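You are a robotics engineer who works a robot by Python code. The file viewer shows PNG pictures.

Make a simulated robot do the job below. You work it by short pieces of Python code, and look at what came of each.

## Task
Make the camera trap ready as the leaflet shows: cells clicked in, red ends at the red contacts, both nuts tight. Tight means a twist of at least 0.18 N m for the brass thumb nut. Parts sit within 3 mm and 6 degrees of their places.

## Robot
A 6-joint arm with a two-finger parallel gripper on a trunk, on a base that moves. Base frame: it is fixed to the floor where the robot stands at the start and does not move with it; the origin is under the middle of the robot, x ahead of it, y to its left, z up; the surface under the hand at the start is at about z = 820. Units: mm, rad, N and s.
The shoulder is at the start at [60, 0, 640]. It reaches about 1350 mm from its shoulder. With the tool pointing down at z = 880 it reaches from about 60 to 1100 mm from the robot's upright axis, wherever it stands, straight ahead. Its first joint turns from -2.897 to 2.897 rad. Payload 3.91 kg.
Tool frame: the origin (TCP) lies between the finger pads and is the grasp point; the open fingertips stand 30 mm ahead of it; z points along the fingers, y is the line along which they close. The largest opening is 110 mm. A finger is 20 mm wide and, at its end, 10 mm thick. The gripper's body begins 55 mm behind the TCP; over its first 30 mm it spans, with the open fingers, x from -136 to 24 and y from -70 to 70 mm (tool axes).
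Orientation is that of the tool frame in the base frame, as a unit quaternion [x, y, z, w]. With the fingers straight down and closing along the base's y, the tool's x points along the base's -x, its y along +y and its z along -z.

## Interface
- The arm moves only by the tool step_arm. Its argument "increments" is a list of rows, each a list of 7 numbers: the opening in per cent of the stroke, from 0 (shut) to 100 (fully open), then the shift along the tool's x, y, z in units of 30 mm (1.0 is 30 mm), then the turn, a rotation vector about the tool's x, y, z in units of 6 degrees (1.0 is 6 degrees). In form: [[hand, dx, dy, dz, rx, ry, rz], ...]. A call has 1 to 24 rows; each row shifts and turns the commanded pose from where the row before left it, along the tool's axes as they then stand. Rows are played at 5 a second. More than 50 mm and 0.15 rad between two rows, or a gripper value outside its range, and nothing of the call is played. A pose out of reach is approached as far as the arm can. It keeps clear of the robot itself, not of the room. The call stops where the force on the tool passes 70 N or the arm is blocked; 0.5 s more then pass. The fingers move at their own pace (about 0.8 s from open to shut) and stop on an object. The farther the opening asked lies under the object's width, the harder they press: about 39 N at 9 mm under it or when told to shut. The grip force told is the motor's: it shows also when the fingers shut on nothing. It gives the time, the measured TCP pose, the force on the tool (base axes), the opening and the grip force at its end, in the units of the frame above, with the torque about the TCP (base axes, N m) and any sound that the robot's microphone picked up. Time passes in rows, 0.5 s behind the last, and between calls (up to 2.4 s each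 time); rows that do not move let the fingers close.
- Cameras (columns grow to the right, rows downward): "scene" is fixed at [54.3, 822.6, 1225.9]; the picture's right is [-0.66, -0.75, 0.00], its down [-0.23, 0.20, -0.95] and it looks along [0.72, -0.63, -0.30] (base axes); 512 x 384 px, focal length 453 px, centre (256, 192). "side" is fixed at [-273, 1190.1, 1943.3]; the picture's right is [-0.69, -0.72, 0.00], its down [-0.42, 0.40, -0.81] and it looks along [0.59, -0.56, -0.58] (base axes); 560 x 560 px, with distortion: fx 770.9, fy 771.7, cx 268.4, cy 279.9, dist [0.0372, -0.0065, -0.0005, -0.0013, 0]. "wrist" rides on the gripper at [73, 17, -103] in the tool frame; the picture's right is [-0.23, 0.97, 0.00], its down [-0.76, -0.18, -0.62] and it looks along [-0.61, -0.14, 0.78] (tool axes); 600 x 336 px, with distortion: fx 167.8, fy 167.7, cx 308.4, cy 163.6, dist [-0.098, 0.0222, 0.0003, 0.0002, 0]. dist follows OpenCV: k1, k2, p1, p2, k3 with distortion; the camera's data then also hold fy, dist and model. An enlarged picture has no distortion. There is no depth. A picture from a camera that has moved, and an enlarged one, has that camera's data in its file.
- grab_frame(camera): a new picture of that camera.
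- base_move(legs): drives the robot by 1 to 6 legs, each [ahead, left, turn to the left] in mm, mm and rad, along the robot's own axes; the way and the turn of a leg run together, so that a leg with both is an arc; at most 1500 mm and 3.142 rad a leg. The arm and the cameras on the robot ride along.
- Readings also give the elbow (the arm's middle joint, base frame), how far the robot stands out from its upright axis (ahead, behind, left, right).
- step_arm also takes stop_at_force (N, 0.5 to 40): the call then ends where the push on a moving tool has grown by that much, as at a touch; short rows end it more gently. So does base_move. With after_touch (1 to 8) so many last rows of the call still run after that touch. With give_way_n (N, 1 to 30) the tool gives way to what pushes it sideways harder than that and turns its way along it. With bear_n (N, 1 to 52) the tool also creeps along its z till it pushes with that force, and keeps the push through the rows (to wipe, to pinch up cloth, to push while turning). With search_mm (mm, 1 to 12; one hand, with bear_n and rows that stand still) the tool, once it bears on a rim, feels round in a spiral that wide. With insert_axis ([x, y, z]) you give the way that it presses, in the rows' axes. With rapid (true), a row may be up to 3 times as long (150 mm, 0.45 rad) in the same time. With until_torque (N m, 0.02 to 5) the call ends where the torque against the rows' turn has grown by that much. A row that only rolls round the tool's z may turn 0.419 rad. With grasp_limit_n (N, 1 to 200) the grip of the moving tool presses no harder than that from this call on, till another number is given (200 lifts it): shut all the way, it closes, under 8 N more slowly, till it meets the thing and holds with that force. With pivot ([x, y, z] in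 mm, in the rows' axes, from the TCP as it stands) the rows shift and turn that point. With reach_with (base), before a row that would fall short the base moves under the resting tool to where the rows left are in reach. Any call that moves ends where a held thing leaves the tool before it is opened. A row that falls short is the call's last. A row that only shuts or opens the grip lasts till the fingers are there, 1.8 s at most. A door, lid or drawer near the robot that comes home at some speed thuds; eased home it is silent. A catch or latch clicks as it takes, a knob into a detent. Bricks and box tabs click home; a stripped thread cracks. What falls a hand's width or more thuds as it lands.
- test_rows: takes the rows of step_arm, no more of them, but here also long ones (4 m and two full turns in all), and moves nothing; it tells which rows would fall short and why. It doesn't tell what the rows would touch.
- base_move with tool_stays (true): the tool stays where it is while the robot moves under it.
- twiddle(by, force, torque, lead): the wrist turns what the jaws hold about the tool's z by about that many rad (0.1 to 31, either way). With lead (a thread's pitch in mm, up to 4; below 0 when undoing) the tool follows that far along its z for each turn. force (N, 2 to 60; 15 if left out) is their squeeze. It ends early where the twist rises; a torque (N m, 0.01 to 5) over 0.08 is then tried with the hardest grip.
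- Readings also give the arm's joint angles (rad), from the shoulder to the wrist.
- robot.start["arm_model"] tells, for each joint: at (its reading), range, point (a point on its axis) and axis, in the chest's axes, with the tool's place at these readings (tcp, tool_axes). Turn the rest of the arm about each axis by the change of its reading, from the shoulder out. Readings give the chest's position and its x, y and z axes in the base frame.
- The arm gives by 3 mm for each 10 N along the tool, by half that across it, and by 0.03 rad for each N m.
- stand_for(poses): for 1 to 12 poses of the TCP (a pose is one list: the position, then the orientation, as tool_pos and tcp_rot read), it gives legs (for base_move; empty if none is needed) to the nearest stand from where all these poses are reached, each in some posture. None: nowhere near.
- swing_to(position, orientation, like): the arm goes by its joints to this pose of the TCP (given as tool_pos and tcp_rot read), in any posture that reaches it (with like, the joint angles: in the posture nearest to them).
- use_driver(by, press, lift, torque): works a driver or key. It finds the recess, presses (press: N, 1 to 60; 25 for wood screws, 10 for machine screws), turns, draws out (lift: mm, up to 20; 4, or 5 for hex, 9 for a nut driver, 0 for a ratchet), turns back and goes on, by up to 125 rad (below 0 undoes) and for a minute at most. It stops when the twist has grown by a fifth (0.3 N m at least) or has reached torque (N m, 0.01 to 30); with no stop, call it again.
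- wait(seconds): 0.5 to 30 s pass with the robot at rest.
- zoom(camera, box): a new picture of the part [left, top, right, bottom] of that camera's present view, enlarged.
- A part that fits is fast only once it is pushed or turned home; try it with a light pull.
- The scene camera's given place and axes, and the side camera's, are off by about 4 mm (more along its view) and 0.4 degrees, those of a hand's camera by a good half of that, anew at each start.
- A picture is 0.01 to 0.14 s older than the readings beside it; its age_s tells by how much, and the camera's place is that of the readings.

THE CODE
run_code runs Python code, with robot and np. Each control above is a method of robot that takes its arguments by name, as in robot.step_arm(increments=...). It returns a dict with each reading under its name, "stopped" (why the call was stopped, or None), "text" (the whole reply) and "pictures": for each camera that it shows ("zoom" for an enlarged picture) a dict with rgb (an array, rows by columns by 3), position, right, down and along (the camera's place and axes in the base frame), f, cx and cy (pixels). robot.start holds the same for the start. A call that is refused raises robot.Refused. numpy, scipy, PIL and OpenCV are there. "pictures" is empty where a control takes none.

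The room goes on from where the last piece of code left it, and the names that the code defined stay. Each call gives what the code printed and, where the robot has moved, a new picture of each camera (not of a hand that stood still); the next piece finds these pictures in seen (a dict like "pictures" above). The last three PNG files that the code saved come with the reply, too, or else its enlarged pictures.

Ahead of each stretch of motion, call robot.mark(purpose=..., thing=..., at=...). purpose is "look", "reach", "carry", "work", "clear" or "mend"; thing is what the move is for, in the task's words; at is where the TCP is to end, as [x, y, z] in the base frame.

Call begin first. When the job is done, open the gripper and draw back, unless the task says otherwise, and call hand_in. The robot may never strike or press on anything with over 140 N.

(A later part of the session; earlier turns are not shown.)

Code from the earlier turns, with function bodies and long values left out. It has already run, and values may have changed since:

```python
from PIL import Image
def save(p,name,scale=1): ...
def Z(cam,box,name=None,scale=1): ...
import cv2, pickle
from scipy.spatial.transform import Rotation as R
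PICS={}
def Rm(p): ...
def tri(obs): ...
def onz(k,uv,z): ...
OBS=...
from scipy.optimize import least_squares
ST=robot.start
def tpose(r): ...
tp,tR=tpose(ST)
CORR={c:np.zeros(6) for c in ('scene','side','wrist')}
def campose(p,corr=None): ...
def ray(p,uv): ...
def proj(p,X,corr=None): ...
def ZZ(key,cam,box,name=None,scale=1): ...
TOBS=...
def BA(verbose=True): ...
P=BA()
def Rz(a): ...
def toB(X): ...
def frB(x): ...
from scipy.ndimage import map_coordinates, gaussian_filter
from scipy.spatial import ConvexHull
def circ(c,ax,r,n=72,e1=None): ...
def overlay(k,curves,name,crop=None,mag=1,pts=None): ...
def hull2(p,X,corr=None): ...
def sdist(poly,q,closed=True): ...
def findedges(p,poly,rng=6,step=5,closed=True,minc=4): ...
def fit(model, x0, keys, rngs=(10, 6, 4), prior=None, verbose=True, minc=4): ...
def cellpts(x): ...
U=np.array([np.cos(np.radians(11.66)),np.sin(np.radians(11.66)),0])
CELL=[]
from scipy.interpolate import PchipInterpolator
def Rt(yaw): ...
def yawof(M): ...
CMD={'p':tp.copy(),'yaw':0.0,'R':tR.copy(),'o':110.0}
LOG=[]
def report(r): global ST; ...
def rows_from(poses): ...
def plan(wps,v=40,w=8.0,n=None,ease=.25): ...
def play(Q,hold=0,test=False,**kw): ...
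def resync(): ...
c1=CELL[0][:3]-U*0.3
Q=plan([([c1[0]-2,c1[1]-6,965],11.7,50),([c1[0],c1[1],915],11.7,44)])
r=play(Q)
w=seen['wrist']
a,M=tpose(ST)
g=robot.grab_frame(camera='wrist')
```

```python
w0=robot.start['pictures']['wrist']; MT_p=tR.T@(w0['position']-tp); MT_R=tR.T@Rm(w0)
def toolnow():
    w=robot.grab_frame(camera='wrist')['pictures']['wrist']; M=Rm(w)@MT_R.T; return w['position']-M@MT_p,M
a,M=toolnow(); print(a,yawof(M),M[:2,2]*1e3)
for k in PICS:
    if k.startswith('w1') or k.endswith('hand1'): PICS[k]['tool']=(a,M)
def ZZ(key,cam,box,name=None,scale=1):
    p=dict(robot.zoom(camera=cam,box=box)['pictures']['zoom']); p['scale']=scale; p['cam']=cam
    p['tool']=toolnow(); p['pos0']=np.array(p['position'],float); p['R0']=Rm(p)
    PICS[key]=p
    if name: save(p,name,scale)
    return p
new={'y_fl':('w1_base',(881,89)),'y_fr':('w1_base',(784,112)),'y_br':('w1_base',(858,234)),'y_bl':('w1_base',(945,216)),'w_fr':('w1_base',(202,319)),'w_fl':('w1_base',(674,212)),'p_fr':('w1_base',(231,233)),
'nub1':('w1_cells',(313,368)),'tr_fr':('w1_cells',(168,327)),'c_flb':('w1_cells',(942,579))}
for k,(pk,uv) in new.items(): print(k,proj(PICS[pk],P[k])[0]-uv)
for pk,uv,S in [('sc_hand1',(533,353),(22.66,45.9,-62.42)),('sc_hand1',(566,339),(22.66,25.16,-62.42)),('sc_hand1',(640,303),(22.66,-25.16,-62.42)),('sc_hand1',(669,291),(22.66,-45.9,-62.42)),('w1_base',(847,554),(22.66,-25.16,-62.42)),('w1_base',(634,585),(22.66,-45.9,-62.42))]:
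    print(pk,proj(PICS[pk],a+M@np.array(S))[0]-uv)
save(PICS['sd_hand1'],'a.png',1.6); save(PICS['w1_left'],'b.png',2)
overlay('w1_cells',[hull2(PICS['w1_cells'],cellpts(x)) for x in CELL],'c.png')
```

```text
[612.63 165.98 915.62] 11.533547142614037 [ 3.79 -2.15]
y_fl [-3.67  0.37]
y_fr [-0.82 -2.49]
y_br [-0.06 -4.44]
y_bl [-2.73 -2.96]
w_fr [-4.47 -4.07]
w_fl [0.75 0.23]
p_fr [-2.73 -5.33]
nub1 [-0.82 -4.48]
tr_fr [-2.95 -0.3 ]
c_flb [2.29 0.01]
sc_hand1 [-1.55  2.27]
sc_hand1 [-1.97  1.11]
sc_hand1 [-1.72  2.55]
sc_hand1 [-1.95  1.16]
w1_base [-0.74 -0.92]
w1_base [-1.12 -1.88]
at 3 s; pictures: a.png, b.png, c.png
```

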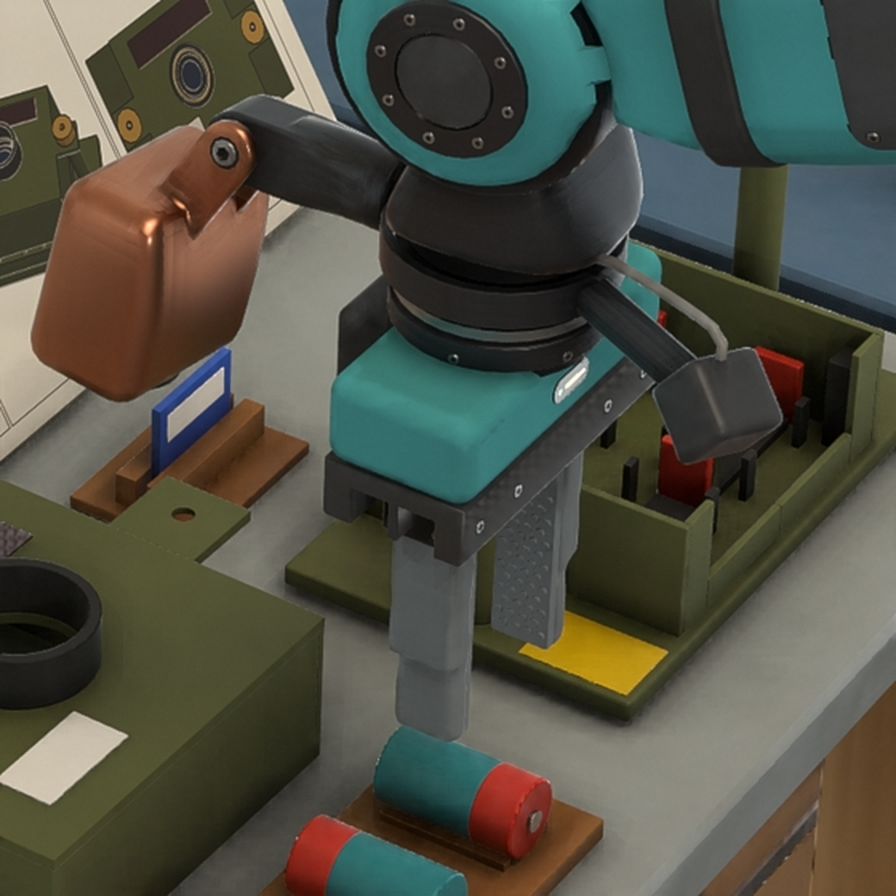

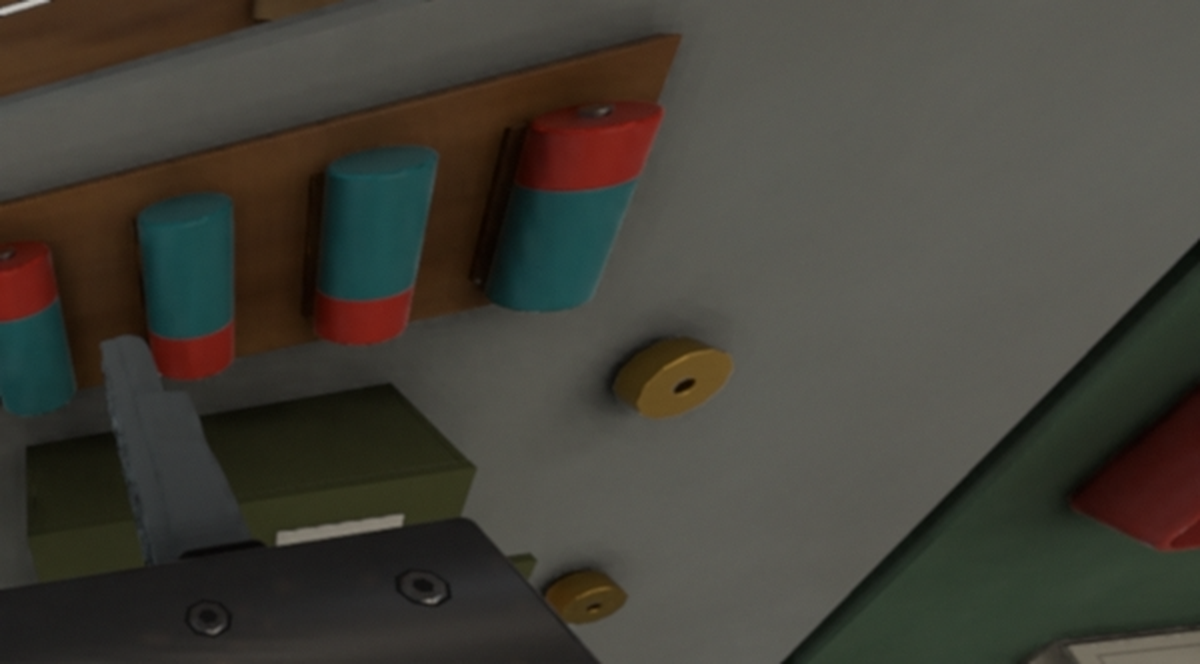

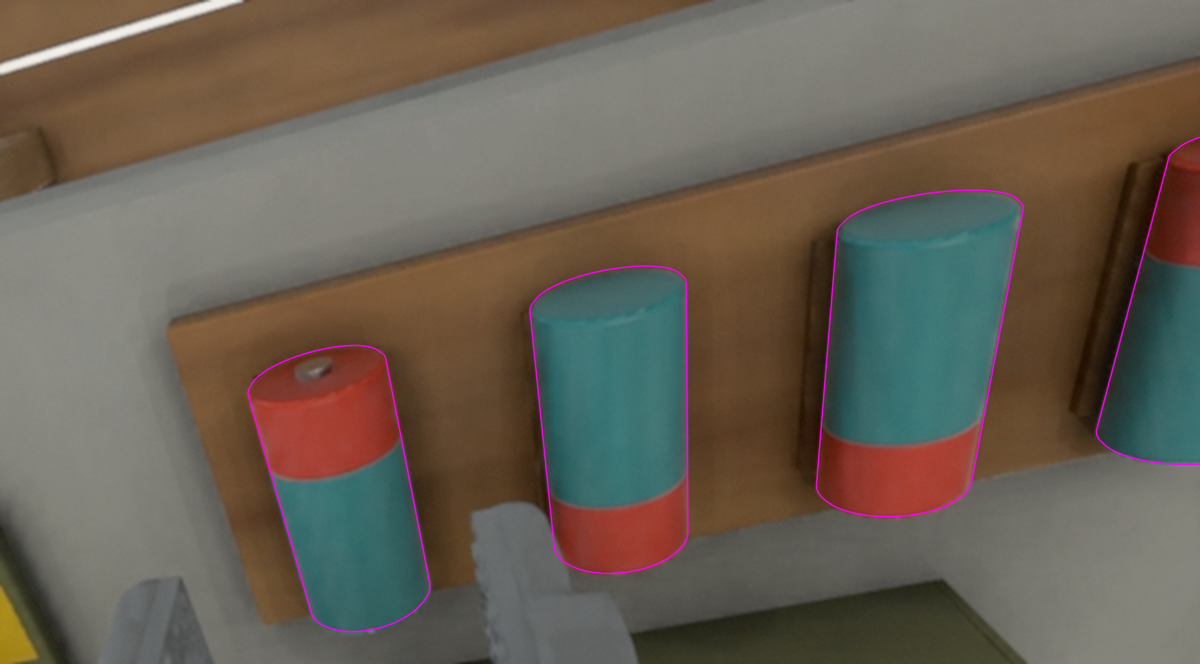

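```python
for k,o in new.items(): OBS[k].append(o)
OBS['tr_fl'].append(('w1_left',(681,35))); OBS['nub4'].append(('w1_left',(596,111))); OBS['nutA'].append(('w1_left',(684,386))); OBS['nutB'].append(('w1_left',(594,608))); OBS['c_fl'].append(('w1_left',(477,467)))
for k,o in [('s1',('sc_hand1',(533,353))),('s2',('sc_hand1',(566,339))),('s3',('sc_hand1',(640,303))),('s4',('sc_hand1',(669,291))),('s1',('sd_hand1',(480,527))),('s2',('sd_hand1',(518,491))),('s3',('sd_hand1',(608,406))),('s3',('w1_base',(847,554))),('s4',('w1_base',(634,585))),('s1',('w1_left',(424,587))),('s2',('w1_left',(208,618)))]: TOBS[k].append(o)
P=BA(False); print(CORR)
for k in ['stL','stR','w_bl','w_fl','w_br','w_fr']: print(k,toB(P[k]))
for i in range(4):
    CELL[i],E=fit(lambda x,k:[(hull2(PICS[k],cellpts(x)),True)],CELL[i],['sd_cells','sc_cells','w0_cells','w1_cells' if i<3 else 'w1_left'],rngs=(6,4))
def resync():
    p,M=toolnow(); y=yawof(M); y+=360*np.round((CMD['yaw']-y)/360); CMD.update(p=p,R=M,yaw=y)
resync()
c1=CELL[0][:3]-U*0.75
Q=plan([([c1[0],c1[1],890],11.7,44),([c1[0],c1[1],863.8],11.7,44)],v=20); print(len(Q))
r=play(Q)
a,M=toolnow(); print('settled',a-CMD['p'],yawof(M),M[:2,2]*1e3)
if np.linalg.norm(a-CMD['p'])<2.5:
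    r=robot.step_arm(increments=[[0,0,0,0,0,0,0]]); CMD['o']=0; report(r)
    a,M=toolnow(); print('settled',a-CMD['p'],yawof(M),M[:2,2]*1e3)
ZZ('w2','wrist',[250,70,390,200],'a.png',2)
ZZ('sc2','scene',[280,205,350,270],'b.png',2)
```

```text
{'scene': array([-4.09,  1.24,  2.32,  1.02,  2.63, -9.26]), 'side': array([-2.49, -0.75, -4.06,  0.8 ,  2.13,  0.89]), 'wrist': array([-0.09, -0.36, -1.02, -3.83,  1.63, -0.15])}
stL [  1.81  88.33 925.44]
stR [  1.96 -89.68 925.43]
w_bl [ 61.99  65.   871.43]
w_fl [-58.38  65.58 871.69]
w_br [ 61.06 -65.84 871.5 ]
w_fr [-57.86 -65.87 871.52]
fit [617.45 167.67 839.43  11.69  48.19  26.1 ] n 511 med 0.49
fit [605.25 218.32 839.51  11.69  48.49  26.05] n 541 med 0.38
fit [594.77 269.29 839.36  11.66  48.37  26.17] n 577 med 0.33
fit [586.09 320.45 839.27  11.7   48.4   25.84] n 538 med 0.59
4
t 4.5 stop None | pos [616.9 167.3 864. ] B [-48.76 180.77 864.  ] yaw 11.93 tilt(mrad) [-4.18  1.57] | F [0.0, 0.1, -0.2] T [-0.05, -0.01, -0.04] | w 43.6 g 0.3 | err [ 0.19 -0.22  0.2 ]
settled [2.27 0.04 0.57] 12.10456843573509 [-4.78  4.12]
t 5.1 stop None | pos [617.1 167.  863.7] B [-48.62 180.43 863.7 ] yaw 11.93 tilt(mrad) [-6.17  1.36] | F [-0.3, 1.3, -0.1] T [0.0, -0.01, 0.01] | w 24.6 g 38.8 | err [ 0.39 -0.52 -0.1 ]
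    mean force: [-0.17, -0.11, 0.0]
settled [ 2.38 -0.19  0.3 ] 12.10889410161133 [-5.74  3.72]
at 5 s; pictures: scene, wrist, side, a.png, b.png
```

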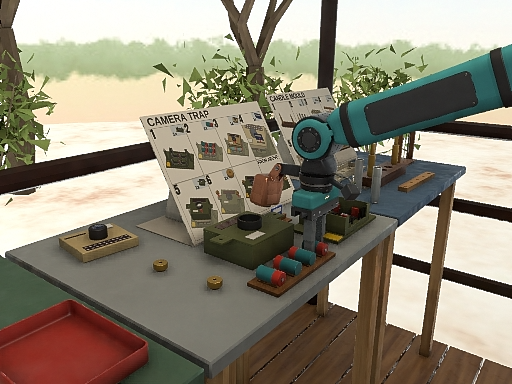

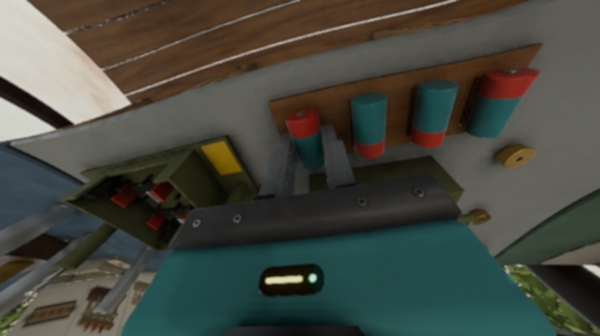

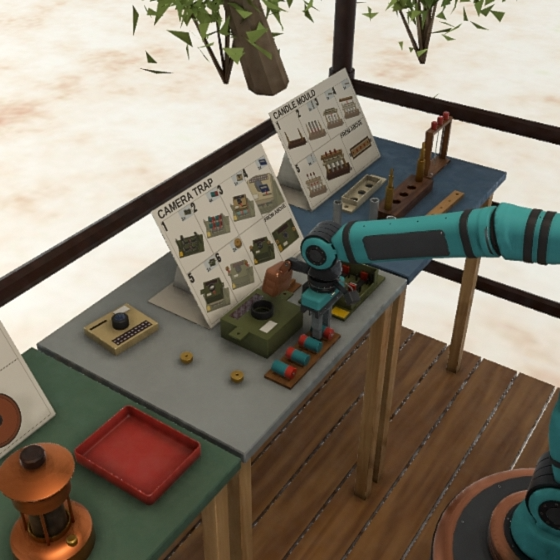

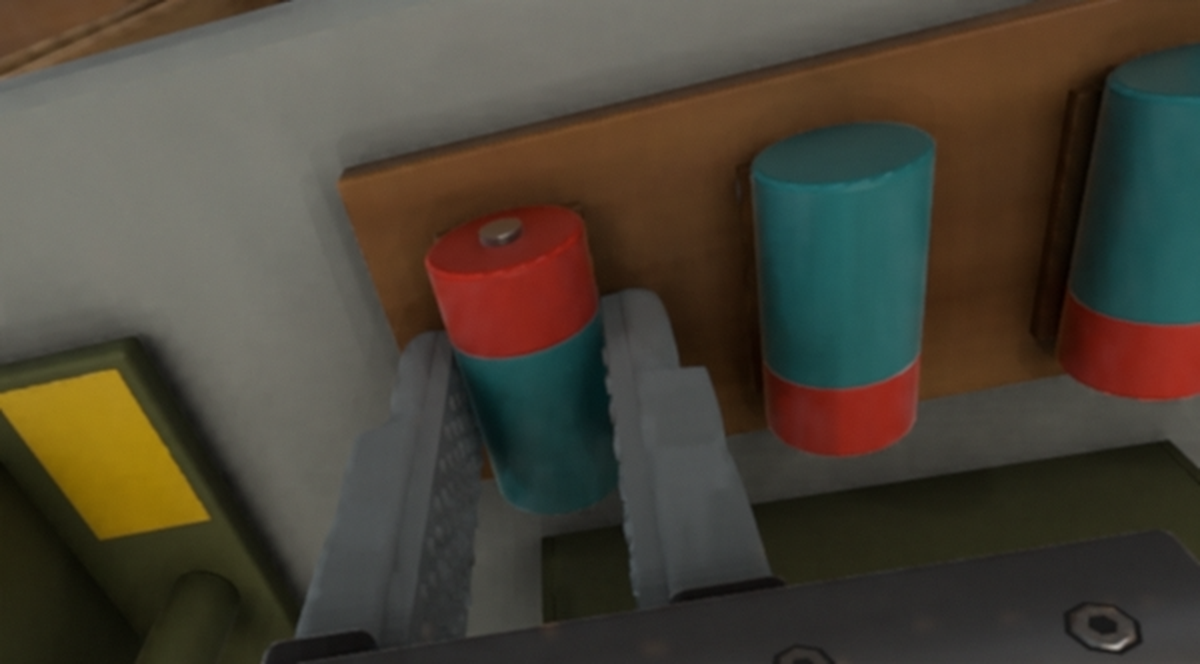

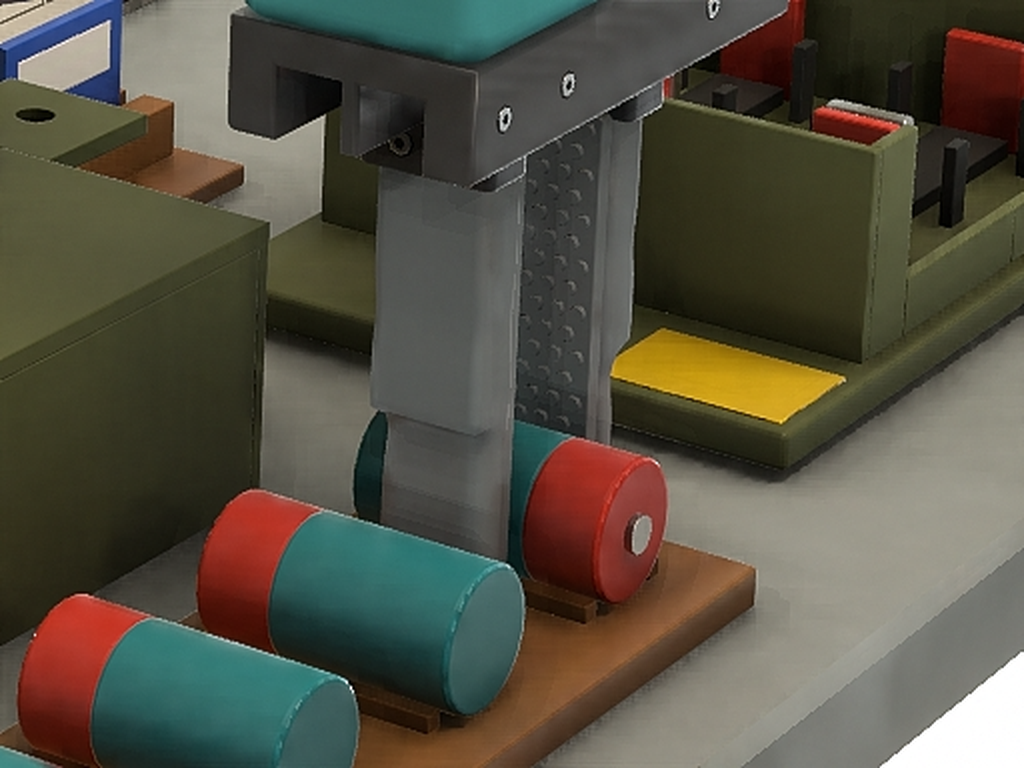

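```python
ZZ('sd2','side',[270,270,365,365],'a.png',1.6)
ZZ('w2_base','wrist',[70,120,260,260],'b.png',2)
ZZ('w2_left','wrist',[380,30,560,235],'c.png',2)
a,M=tpose(ST); a2,M2=toolnow(); w=PICS['w2']
print('mount',M.T@(w['pos0']-a)); print(ST['text'])
for uv,S in [((504,119),(22.66,45.9,-62.42)),((569,84),(22.66,25.16,-62.42)),((713,8),(22.66,-25.16,-62.42))]:
    print('reading',proj(PICS['sc2'],a+M@np.array(S))[0]-uv,'cam-derived',proj(PICS['sc2'],a2+M2@np.array(S))[0]-uv)
for k,uv in {'y_fl':(118,369),'y_br':(100,541),'y_bl':(211,519),'tr_fr':(339,179),'c_flb':(1168,440),'nub1':(500,231)}.items(): print(k,proj(w,P[k])[0]-uv)
```

```text
mount [  70.93   16.56 -100.95]
t: 5.1
tool_pos: [617.1, 167.0, 863.7]
tcp_rot: [-0.104, 0.995, 0.001, -0.003]
wrist_force: [-0.3, 1.3, -0.1]
mean force: [-0.17, -0.11, 0.0]
wrist_torque: [0.0, -0.01, 0.01]
gripper_width: 24.6
grip_force: 38.8
joint angles: [-0.291, 0.014, 0.0, 1.937, 0.003, 1.19, 0.08]
elbow: [113.3, 15.6, 1231.1]
joints allow a turn about the tool's z of: [2.793, -2.967]
robot x, y, heading: [-0.7, 1.7, 0.004]
stands out: [757.0, 305.0, 305.0, 305.0]
chest position: [62.1, 1.0, 639.1]
chest axes: [[1.0, 0.0, -0.0029], [0.0, 1.0, -0.0006], [0.0029, 0.0006, 1.0]]
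reading [14.84  6.85] cam-derived [5.98 1.05]
reading [13.21  7.23] cam-derived [4.07 1.77]
reading [13.75  4.28] cam-derived [ 3.97 -0.41]
y_fl [-2.88 -1.31]
y_br [ 0.37 -4.74]
y_bl [-2.31 -1.91]
tr_fr [ 1.1 -1.8]
c_flb [ 1.68 -0.36]
nub1 [ 3.09 -4.99]
at 5 s; pictures: a.png, b.png, c.png
```

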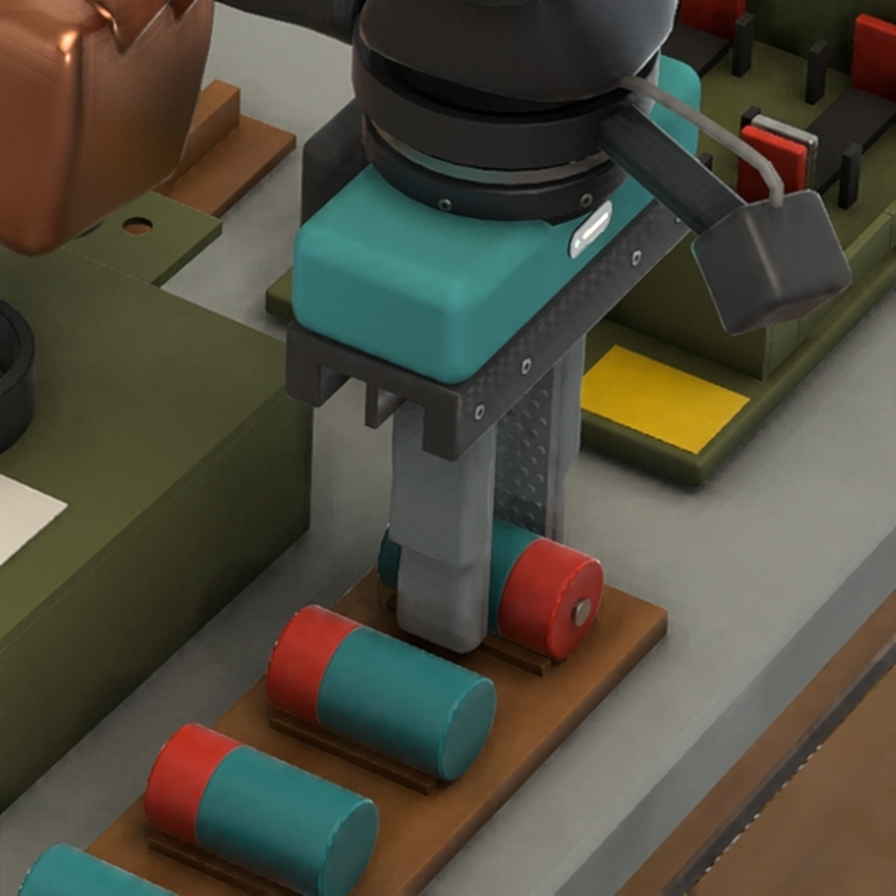

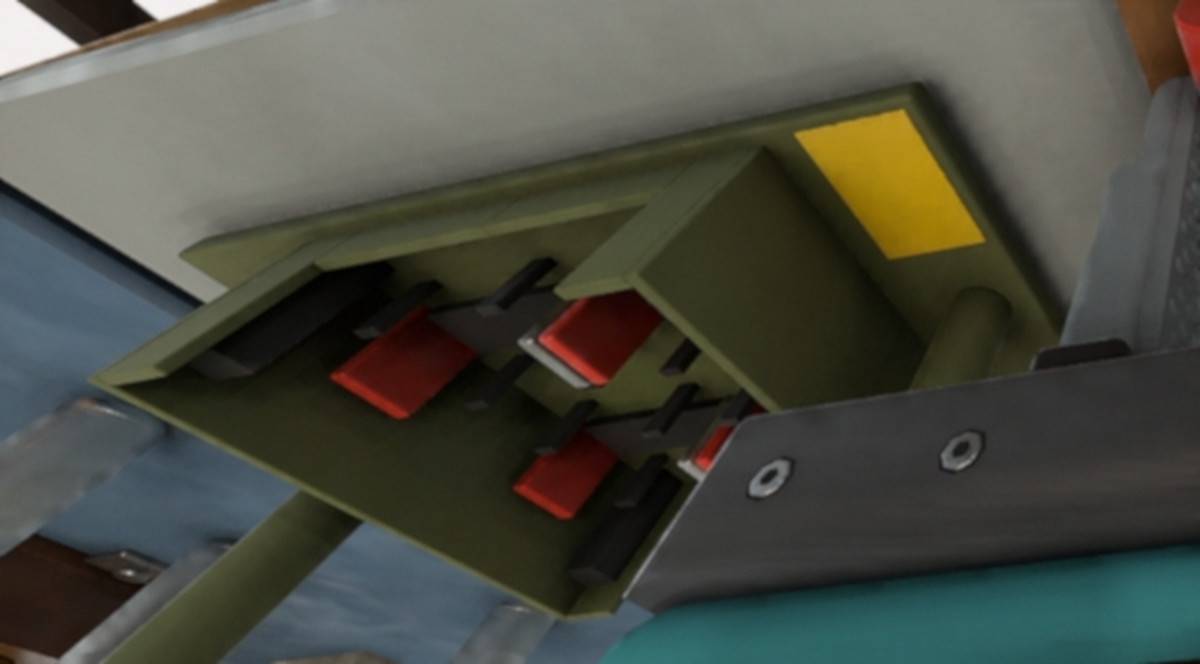

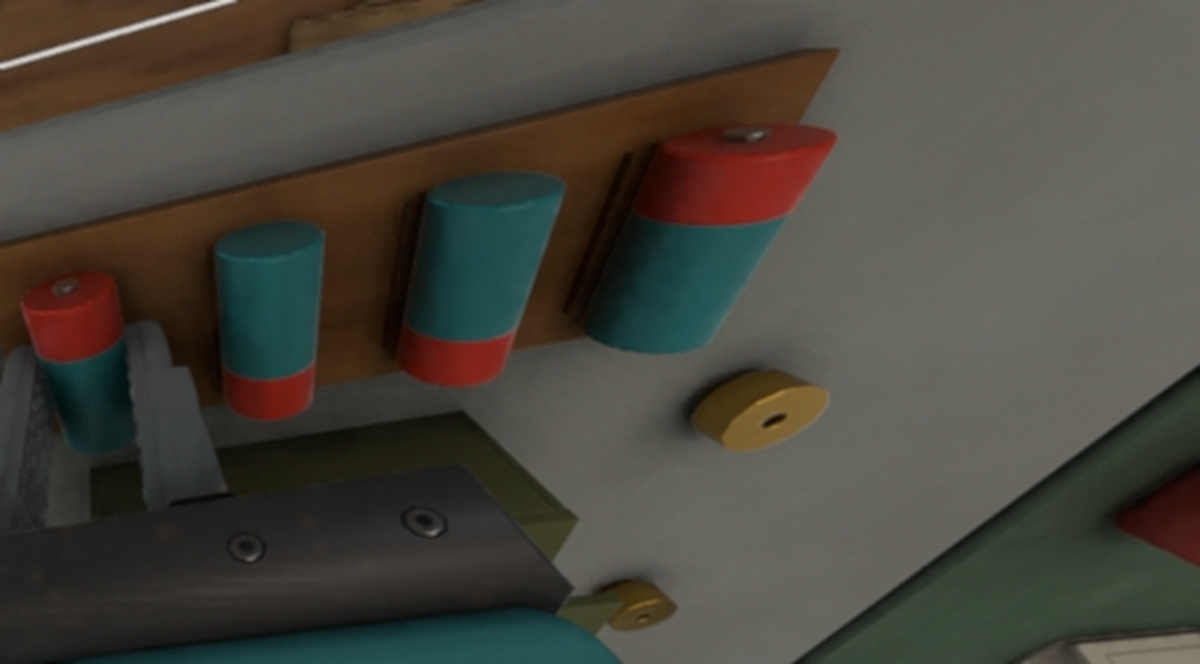

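```python
add={'y_fl':[('w2',(118,369)),('w2_base',(905,108))],'y_fr':[('w2_base',(794,133))],'y_br':[('w2',(100,541)),('w2_base',(889,259))],'y_bl':[('w2',(211,519)),('w2_base',(985,241))],
'tr_fr':[('w2',(339,179))],'c_flb':[('w2',(1168,440)),('w2_left',(464,410))],'tr_fl':[('w2_left',(839,49))],'nub4':[('w2_left',(744,133))],'nutA':[('w2_left',(774,421))],'nutB':[('w2_left',(643,618))],'c_fl':[('w2_left',(579,519))],
'w_fr':[('w2_base',(88,381))],'w_fl':[('w2_base',(637,277))],'p_fr':[('w2_base',(178,254))]}
for k,o in add.items(): OBS[k]+=o
for k,o in [('s1',('sc2',(504,119))),('s2',('sc2',(569,84))),('s3',('sc2',(713,8))),('s1',('sd2',(479,412))),('s2',('sd2',(526,367))),('s3',('sd2',(636,258))),('s3',('w2_base',(962,451))),('s4',('w2_base',(771,478))),('s1',('w2_left',(424,521))),('s2',('w2_left',(246,547))),('s1',('w2',(1102,627)))]: TOBS[k].append(o)
P=BA(True)
```

```text
cost 67.24149671470738 403 {'scene': array([-3.89,  2.  ,  2.82,  1.81,  1.76, -8.5 ]), 'side': array([-1.23,  0.13, -3.7 ,  1.39,  1.03,  1.41]), 'wrist': array([ 0.02, -0.29, -0.46, -4.9 ,  2.15,  0.19])} [ 21.05  46.08  25.27 -62.13]
y_fl [623.46  86.83 828.74] [2.7, 2.0, 1.5, 1.6, 1.1, 2.0]
y_fr [628.89  60.21 828.61] [1.9, 1.2, 1.1, 0.9, 0.5]
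y_br [667.17  68.17 828.7 ] [2.8, 1.3, 1.1, 0.9, 2.4, 0.6]
y_bl [661.71  94.36 828.75] [1.4, 0.7, 0.3, 0.5, 1.4, 0.1]
p_fr [ 662.61 -114.2   827.35] [0.2, 0.5, 2.8, 1.4, 0.6]
p_bl [745.02 114.18 827.22] [2.6, 1.6]
stL [685.86  87.02 925.17] [0.7, 1.1, 5.5]
stR [721.86 -87.37 925.15] [1.0, 0.2, 2.8]
w_bl [749.63  76.23 871.14] [0.7, 2.8, 2.1]
w_fl [631.74  52.73 871.4 ] [3.7, 0.9, 2.9, 4.9, 2.3]
w_br [775.03 -52.16 871.21] [2.1, 2.8, 0.1]
w_fr [658.53 -76.01 871.21] [1.8, 0.3, 1.3, 0.5, 1.9]
tr_fl [547.64 339.2  825.3 ] [1.4, 1.6, 1.1, 0.7, 0.6]
tr_bl [613.5  353.33 825.39] [0.6, 0.6]
tr_fr [589.62 134.71 825.41] [1.1, 2.2, 3.5, 2.1, 0.8]
nub4 [561.85 315.31 838.84] [0.6, 1.1, 1.2, 2.1, 1.1]
nub1 [593.32 162.53 838.89] [0.5, 0.4, 1.5, 0.2]
cl_fl [670.06 290.94 873.09] [0.7, 1.0, 1.0]
cl_fr [677.73 251.71 872.97] [0.5, 0.7, 0.8]
cl_br [696.93 255.39 873.09] [0.6, 0.3, 1.4]
cl_bl [689.77 294.68 873.09] [1.0, 1.0, 1.0]
c_fl [652.01 306.94 871.94] [0.9, 0.5, 1.3, 1.7, 0.6]
c_flb [652.2  306.49 818.69] [0.4, 1.5, 1.7, 1.2, 1.0, 0.5]
c_bl [779.75 330.93 871.93] [2.0, 1.1, 1.1]
c_br [805.87 190.53 871.96] [1.0, 0.9]
c_fr [677.81 167.75 871.96] [0.3, 0.3]
c_hL [712.69 336.7  872.03] [0.8, 0.4, 1.1]
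c_hR [745.88 160.93 871.96] [0.5, 0.4]
nutA [647.63 399.84 834.03] [0.2, 0.5, 0.4, 1.2, 0.3]
nutB [769.52 438.8  834.12] [0.6, 0.5, 0.6, 0.5, 0.9]
b_1 [889.93 540.85 839.39] [0.6, 1.5, 0.7]
b_2 [898.52 417.32 839.34] [0.9, 0.4, 1.3]
b_3 [1009.84  425.44  839.45] [0.9, 2.8]
b_4 [1001.47  549.02  839.48] [0.7, 2.7, 1.7]
b_1b [890.77 540.84 818.99] [0.5, 2.5, 8.1]
b_lens [948.7  484.01 864.3 ] [1.2, 1.1, 2.0]
card_l [805.07 114.63 858.93] [0.3, 0.7, 1.0]
card_r [812.83  73.09 858.88] [0.6, 0.8, 0.5]
at 5 s; pictures: none, as the robot has not moved
```

```python
def boxedges(b):
    lo,hi=np.minimum(b[0],b[1]),np.maximum(b[0],b[1]); E=[]
    for ax in range(3):
        o=[i for i in range(3) if i!=ax]
        for s in(0,1):
            for t in(0,1):
                p=lo.copy(); p[o[0]]=(lo,hi)[s][o[0]]; p[o[1]]=(lo,hi)[t][o[1]]; q=p.copy(); q[ax]=hi[ax]; E.append((p,q))
    return E
def occl(o,X,boxes,shr=.25):
    d=X-o; hid=np.zeros(len(X),bool); d=np.where(abs(d)<1e-9,1e-9,d)
    for b in boxes:
        lo,hi=np.minimum(b[0],b[1])+shr,np.maximum(b[0],b[1])-shr
        if (hi<=lo).any(): continue
        t1=(lo-o)/d; t2=(hi-o)/d; tn=np.minimum(t1,t2).max(1); tf=np.maximum(t1,t2).min(1); hid|=(tn<tf)&(tn<1)&(tf>0)
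    return hid
def handboxes(o):
    h=o/2
    return [np.array(b,float) for b in ([(-11,h-.5,-55),(11,h+14,33)],[(-11,-h-14,-55),(11,-h+.5,33)],[(-25,-57,-125),(23,57,-52)],[(-138,-47,-135),(-70,47,-48)],[(-45,-45,-300),(45,45,-100)])]
def edgepts(p,uv,dv,rng,minc):
    s=p['scale']
    if 'sm' not in p: p['sm']=gaussian_filter(255*(p['rgb']/255.)**0.8,(0.8,0.8,0))
    im=p['sm']; H,W=im.shape[:2]; n=np.c_[dv[:,1],-dv[:,0]]; off=np.arange(-rng,rng+.01,.25); prof=0
    for a in(-2,0,2):
        Q=(uv[:,None]+a*dv[:,None]+off[None,:,None]*n[:,None])/s-.5
        prof=prof+np.stack([map_coordinates(im[...,c],[Q[...,1],Q[...,0]],order=1,mode='nearest') for c in range(3)],-1)/3
    g=np.linalg.norm(np.gradient(gaussian_filter(prof,(0,2,0),mode='nearest'),axis=1),axis=2)*4*s
    j=g.argmax(1); gm=g.max(1); ok=(j>1)&(j<len(off)-2)&(gm>minc)&(uv[:,0]>rng+2)&(uv[:,0]<W*s-rng-2)&(uv[:,1]>rng+2)&(uv[:,1]<H*s-rng-2)
    return uv+off[j][:,None]*n,n,ok,gm
def samples(segs,k,T,boxes,step=7,extra=None):
    p=PICS[k]; t,M=T; A=segs[:,0]@M.T+t; Bq=segs[:,1]@M.T+t; o,C=campose(p)
    front=(((A-o)@C)[:,2]>20)&(((Bq-o)@C)[:,2]>20)
    L=np.linalg.norm(proj(p,A)-proj(p,Bq),axis=1); I=[];F=[]
    for i,l in enumerate(L):
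        n=int(min(l//step,40))
        if n<1 and l>3: n=1
        if front[i]: I+=[i]*n; F+=list((np.arange(n)+.5)/max(n,1)*.9+.05)
    I=np.array(I);F=np.array(F)[:,None]; Xl=segs[I,0]*(1-F)+segs[I,1]*F; X=Xl@M.T+t
    hid=occl((o-t)@M,Xl,boxes); a,N=p['tool']
    hid|=occl((o-a)@N,(X-a)@N,handboxes(p.get('open',110))+p.get('held',[]),0)
    if extra is not None: hid|=extra(o,X)
    return I[~hid],F[~hid]
def efit(fn,x0,keys,prior=None,rngs=(5,3.5,2.5),minc=5,verbose=True,name=None):
    # fn(x,key)-> segs (n,2,3) local, (t,M), occluding boxes
    x=np.array(x0,float)
    for rg in rngs:
        D={}
        for k in keys:
            segs,T,bx=fn(x,k); I,F=samples(segs,k,T,bx); X=(segs[I,0]*(1-F)+segs[I,1]*F)@T[1].T+T[0]; d=(segs[I,1]-segs[I,0])@T[1].T; d/=np.linalg.norm(d,axis=1)[:,None]
            uv=proj(PICS[k],X); dv=proj(PICS[k],X+d*.1)-uv; dv/=np.linalg.norm(dv,axis=1)[:,None]
            q,n,ok,gm=edgepts(PICS[k],uv,dv,rg,minc); D[k]=(I[ok],F[ok],q[ok],n[ok],np.sqrt(np.minimum(gm[ok]/15,1)))
        def res(x):
            r=[]
            for k in keys:
                segs,T,bx=fn(x,k); I,F,q,n,wt=D[k]; X=(segs[I,0]*(1-F)+segs[I,1]*F)@T[1].T+T[0]; r.append(((proj(PICS[k],X)-q)*n).sum(1)*wt)
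            if prior is not None: r.append((x-np.array(x0))/np.array(prior))
            return np.concatenate(r)
        sol=least_squares(res,x,loss='cauchy',f_scale=1.0,max_nfev=25); x=sol.x
    if verbose: print('efit n',len(sol.fun),'med',round(float(np.median(abs(sol.fun))),2))
    return x
def eshow(fns,k,name,mag=1,crop=None):
    pts=[]
    for segs,T,bx in fns:
        I,F=samples(segs,k,T,bx,step=4); pts+=list(proj(PICS[k],(segs[I,0]*(1-F)+segs[I,1]*F)@T[1].T+T[0]))
    overlay(k,[],name,crop,mag,pts)
BP=dict(pu=63.5,pv=103.3,pz=827.5,wu=60,wv=65.6,wt=3,wz=871.2,ret=47,lz=839.5,lu=47.5,lv=53,lez=862,row=26,cw=9,cz=851.5,r1a=-60.5,r1b=-57.5,g1a=-4.8,g1b=-1.8,r2a=.2,r2b=3.2,g2a=56.5,g2b=59.5,bw=8.5,bz=832.5,pd=15,pt=1.5,pw=2,ph=845.3,pv1=-49,pv2=-13,pv3=13,pv4=49,yu0=-60.5,yu1=-21.5,yv0=73.5,yv1=100.3,yz=828.6)
def basemodel(d):
    from types import SimpleNamespace as NS
    b=NS(**d); Bx=[[(-b.pu,-b.pv,819.5),(b.pu,b.pv,b.pz)]]; 
    for s in(1,-1):
        Bx+=[[(-b.wu,s*b.wv,b.pz),(b.wu,s*(b.wv-b.wt),b.wz)],[(s*b.wu,-b.ret,b.pz),(s*(b.wu-b.wt),b.ret,b.lz)]]
        for t in(1,-1): Bx+=[[(t*b.wu,s*b.ret,b.pz),(t*(b.wu-b.wt),s*b.wv,b.wz)],[(t*b.lu,s*b.lv,b.pz),(t*(b.wu-b.wt),s*(b.wv-b.wt),b.lez)]]
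        for a,c in((b.r1a,b.r1b),(b.g1a,b.g1b),(b.r2a,b.r2b),(b.g2a,b.g2b)): Bx.append([(s*b.row-b.cw,a,b.pz),(s*b.row+b.cw,c,b.cz)])
        Bx.append([(s*b.row-b.bw,b.r1b,b.pz),(s*b.row+b.bw,b.g2a,b.bz)])
        for t in(1,-1):
            for v in(b.pv1,b.pv2,b.pv3,b.pv4): Bx.append([(s*b.row+t*b.pd-b.pt,v-b.pw,b.pz),(s*b.row+t*b.pd+b.pt,v+b.pw,b.ph)])
    Bx=np.array(Bx,float); lo=Bx.min(1); hi=Bx.max(1); LH=np.stack([lo,hi],1)
    segs=LH[:,EIDX,np.arange(3)].reshape(-1,2,3)
    Y=np.array([(b.yu0,b.yv0,b.yz),(b.yu1,b.yv0,b.yz),(b.yu1,b.yv1,b.yz),(b.yu0,b.yv1,b.yz)])
    segs=np.vstack([segs,np.stack([Y,np.roll(Y,1,0)],1)])
    return segs,list(Bx)+[np.array([(-9,s*89-9,828),(9,s*89+9,910)],float) for s in(1,-1)]
EIDX=np.array(boxedges(np.array([[0,0,0],[1,1,1.]]))).astype(int)
for k in PICS: PICS[k]['open']=110 if ('0' in k or k.startswith(('sd_','sc_'))) and 'hand1' not in k else (44 if '1' in k else 25)
def fnb(x,k):
    segs,bx=basemodel(dict(zip(BP,x[3:]))); return segs,(np.array([x[0],x[1],0]),Rz(np.radians(x[2]))),bx
import time; t0=time.time()
x0=np.r_[703.8,0.0,11.62,list(BP.values())]
xb=efit(fnb,x0,['sd_base','sc_base','w0_base','w1_base','w2_base'],prior=[3]*len(x0),rngs=(6,4,3))
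print(time.time()-t0,xb[:3],{k:round(float(v),2) for k,v in zip(BP,xb[3:])})
eshow([fnb(xb,0)],'sd_base','a.png',1.3); eshow([fnb(xb,0)],'w0_base','b.png',2,(230,80,900,620)); eshow([fnb(xb,0)],'w1_base','c.png',1.5,(180,50,1000,600))
```

```text
efit n 6606 med 0.61
7.871126413345337 [704.07  -0.32  11.71] {'pu': 63.4, 'pv': 105.56, 'pz': 828.17, 'wu': 59.93, 'wv': 66.11, 'wt': 2.78, 'wz': 870.79, 'ret': 48.21, 'lz': 839.48, 'lu': 47.14, 'lv': 52.44, 'lez': 861.72, 'row': 26.09, 'cw': 8.58, 'cz': 851.75, 'r1a': -60.54, 'r1b': -55.62, 'g1a': -5.04, 'g1b': -0.82, 'r2a': -0.82, 'r2b': 4.96, 'g2a': 55.95, 'g2b': 61.77, 'bw': 7.91, 'bz': 831.58, 'pd': 14.93, 'pt': 1.35, 'pw': 2.8, 'ph': 845.14, 'pv1': -48.59, 'pv2': -12.4, 'pv3': 12.52, 'pv4': 48.61, 'yu0': -61.38, 'yu1': -21.96, 'yv0': 74.14, 'yv1': 101.48, 'yz': 828.45}
at 5 s; pictures: a.png, b.png, c.png
```

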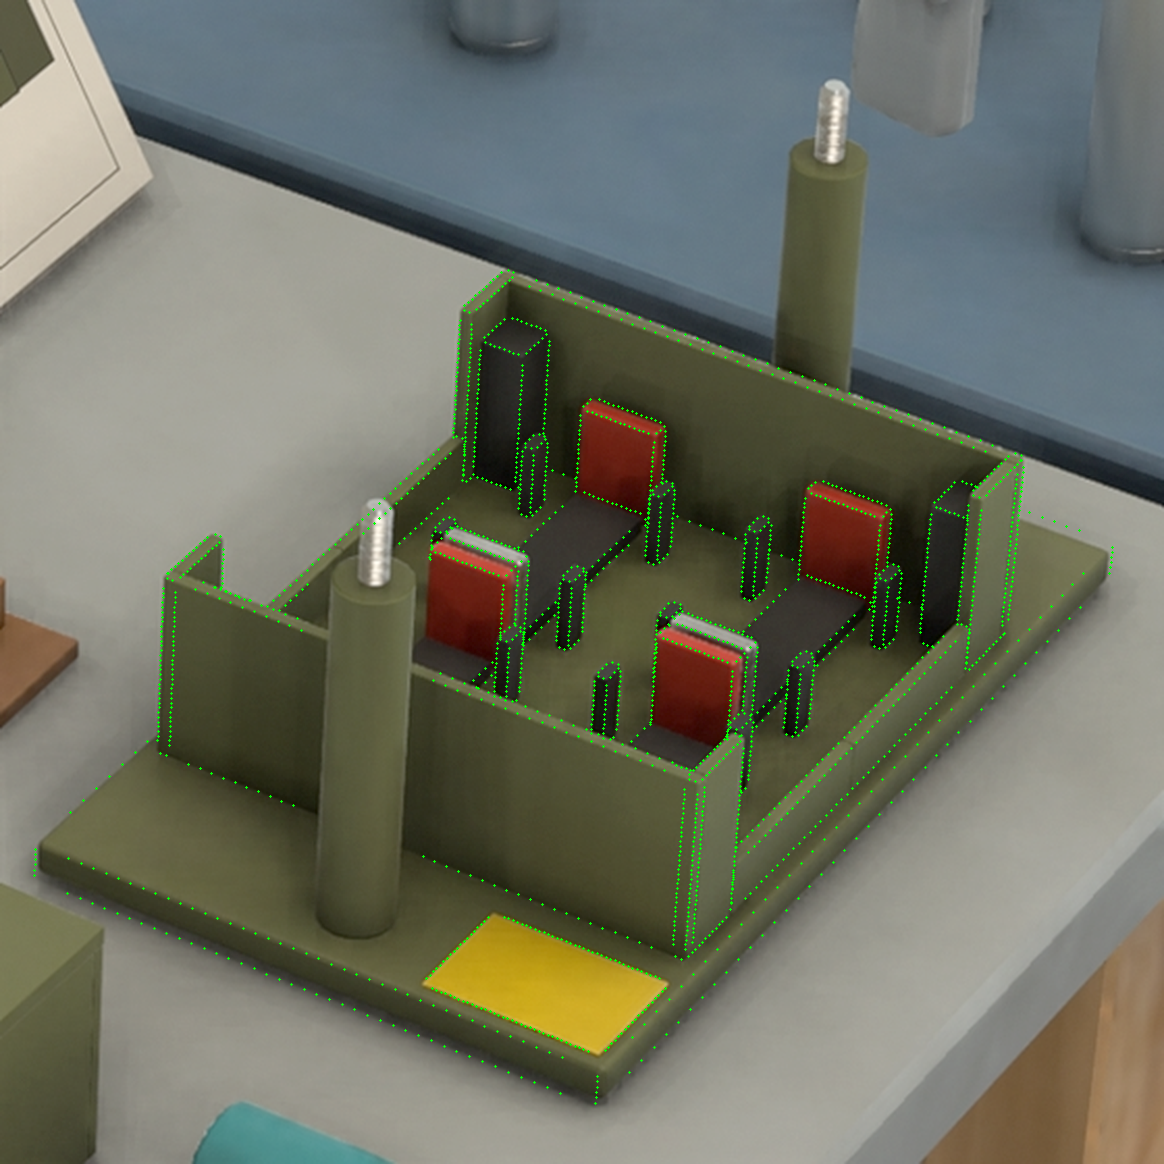

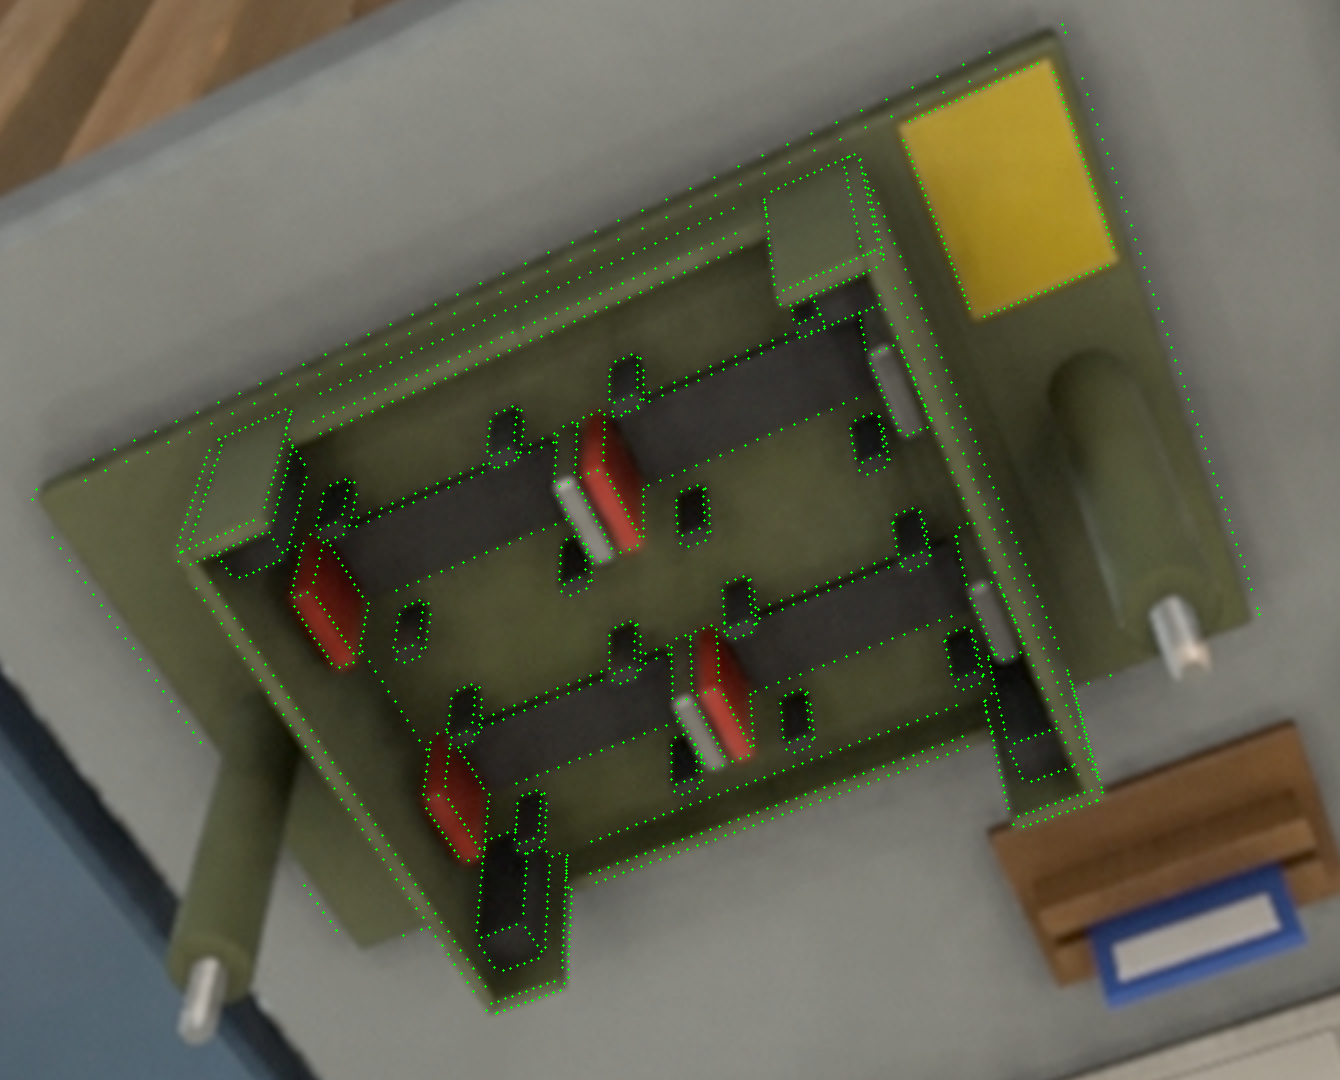

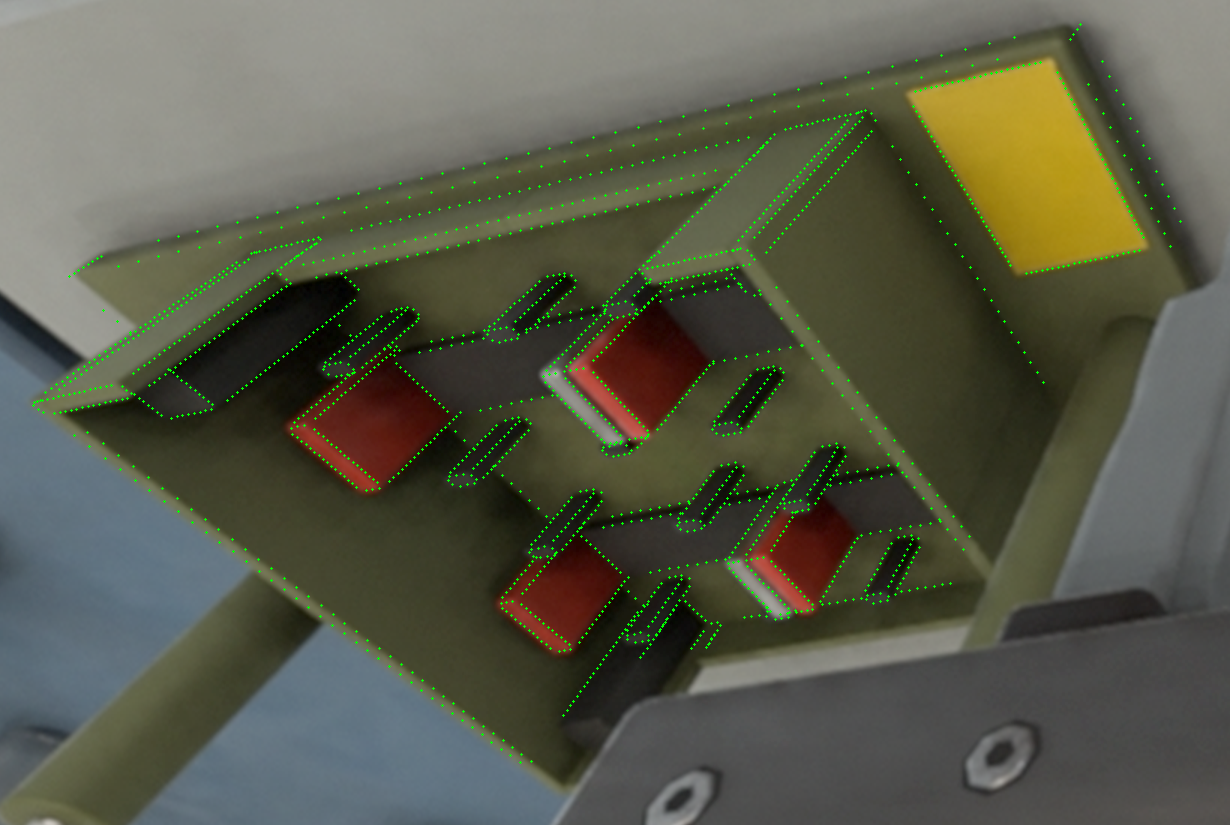

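```python
B0=np.array([xb[0],xb[1],0]); BA_=np.radians(xb[2]); YB=xb[2]; U=Rz(BA_)[:,0]; V=Rz(BA_)[:,1]
BP=dict(zip(BP,xb[3:])); BP.update(pv=103.6,pu=63.2,r1a=-60.3,r1b=-56.2,g1a=-4.8,g1b=-.8,r2a=.8,r2b=4.8,g2a=56.2,g2b=60.3,pw=2.4)
BSEG,BBOX=basemodel(BP)
def cellT(x,k):  # x: body centre in tool frame, yaw, pitch (deg) of axis relative to tool x
    a,M=PICS[k]['tool']; ax=R.from_euler('zy',x[3:5],degrees=True).apply([1,0,0]); c=np.array(x[:3])
    return np.vstack([circ(c+ax*s*(24.2-d),ax,13-e,48,e1=np.cross(ax,[0,0,1.])) for s in(1,-1) for d,e in((0,.7),(.7,0))])@M.T+a
def fitcell(keys,x0,show=None):
    x,E=fit(lambda x,k:[(hull2(PICS[k],cellT(x,k)),True)],x0,keys,rngs=(12,7,4),prior=[3,3,3,2,2])
    if show: overlay(keys[0],[hull2(PICS[keys[0]],cellT(x,keys[0]))],show,pts=E[keys[0]][0])
    return x
a,M=toolnow(); H=fitcell(['w2','sc2','sd2'],[1,0,25,0,0])
def tcp_for(Xw,yaw,h): return np.asarray(Xw)-Rt(yaw)@np.asarray(h)
resync(); p0=CMD['p'].copy(); yw=YB+90
tgt=tcp_for(frB([26.05,30.5+.8,872]),yw,H[:3]); print(tgt,toB(tgt))
Q=plan([(p0+[0,0,25],CMD['yaw'],0),(frB([-42,160,955]),CMD['yaw']+18,0),(frB([-12,90,982]),YB+60,0),(frB([22,40,950]),yw-3,0),(tgt+[0,0,22],yw,0),(tgt,yw,0)],v=35,w=8); print(len(Q)); print(np.c_[toB(Q[:,:3]),Q[:,3]])
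play(Q,test=True)
robot.mark(purpose='carry',thing='first cell',at=[float(v) for v in tgt-[0,0,27]])
r=play(Q)
a,M=toolnow(); print('true',toB(a),a-CMD['p'],yawof(M),M[:2,2]*1e3)
ZZ('w3','wrist',[230,50,410,200],'a.png',2)['open']=25
ZZ('sc3','scene',[290,165,385,250],'b.png',2)['open']=25
ZZ('sd3','side',[295,232,390,327],'c.png',1.6)['open']=25
```

```text
fit [ 0.26 -0.16 25.06  0.93 -0.13] n 390 med 0.73
[723.01  35.84 897.06] [ 25.89  31.56 897.06]
18
[[-49.2  181.4  867.96  12.11]
 [-49.2  181.4  879.54  12.11]
 [-49.   180.79 898.8   12.66]
 [-47.14 175.05 924.53  17.74]
 [-44.01 165.68 947.12  25.67]
 [-40.19 155.07 959.11  33.61]
 [-35.61 142.86 967.31  41.55]
 [-30.36 129.54 973.83  49.49]
 [-24.43 115.55 978.55  57.42]
 [-17.81 101.3  981.3   65.36]
 [-10.42  87.21 981.87  73.3 ]
 [ -1.27  73.39 978.14  81.24]
 [  9.06  59.27 970.04  89.17]
 [ 19.88  43.73 955.18  97.11]
 [ 25.16  33.23 931.62 101.15]
 [ 25.89  31.56 912.5  101.71]
 [ 25.89  31.56 900.92 101.71]
 [ 25.89  31.56 897.06 101.71]]
18 every row is in reach
t 9.2 stop None | pos [720.8  34.7 897.9] B [ 23.49  30.9  897.9 ] yaw 101.20 tilt(mrad) [ 3.37 -5.35] | F [0.0, 0.8, -1.4] T [0.01, 0.04, 0.0] | w 24.6 g 39.0 | err [-2.21 -1.14  0.84]
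true [ 25.4   32.29 898.69] [-0.62  0.61  1.62] 101.16669077062419 [ 3.08 -4.78]
at 9 s; pictures: scene, wrist, side, a.png, b.png, c.png
```

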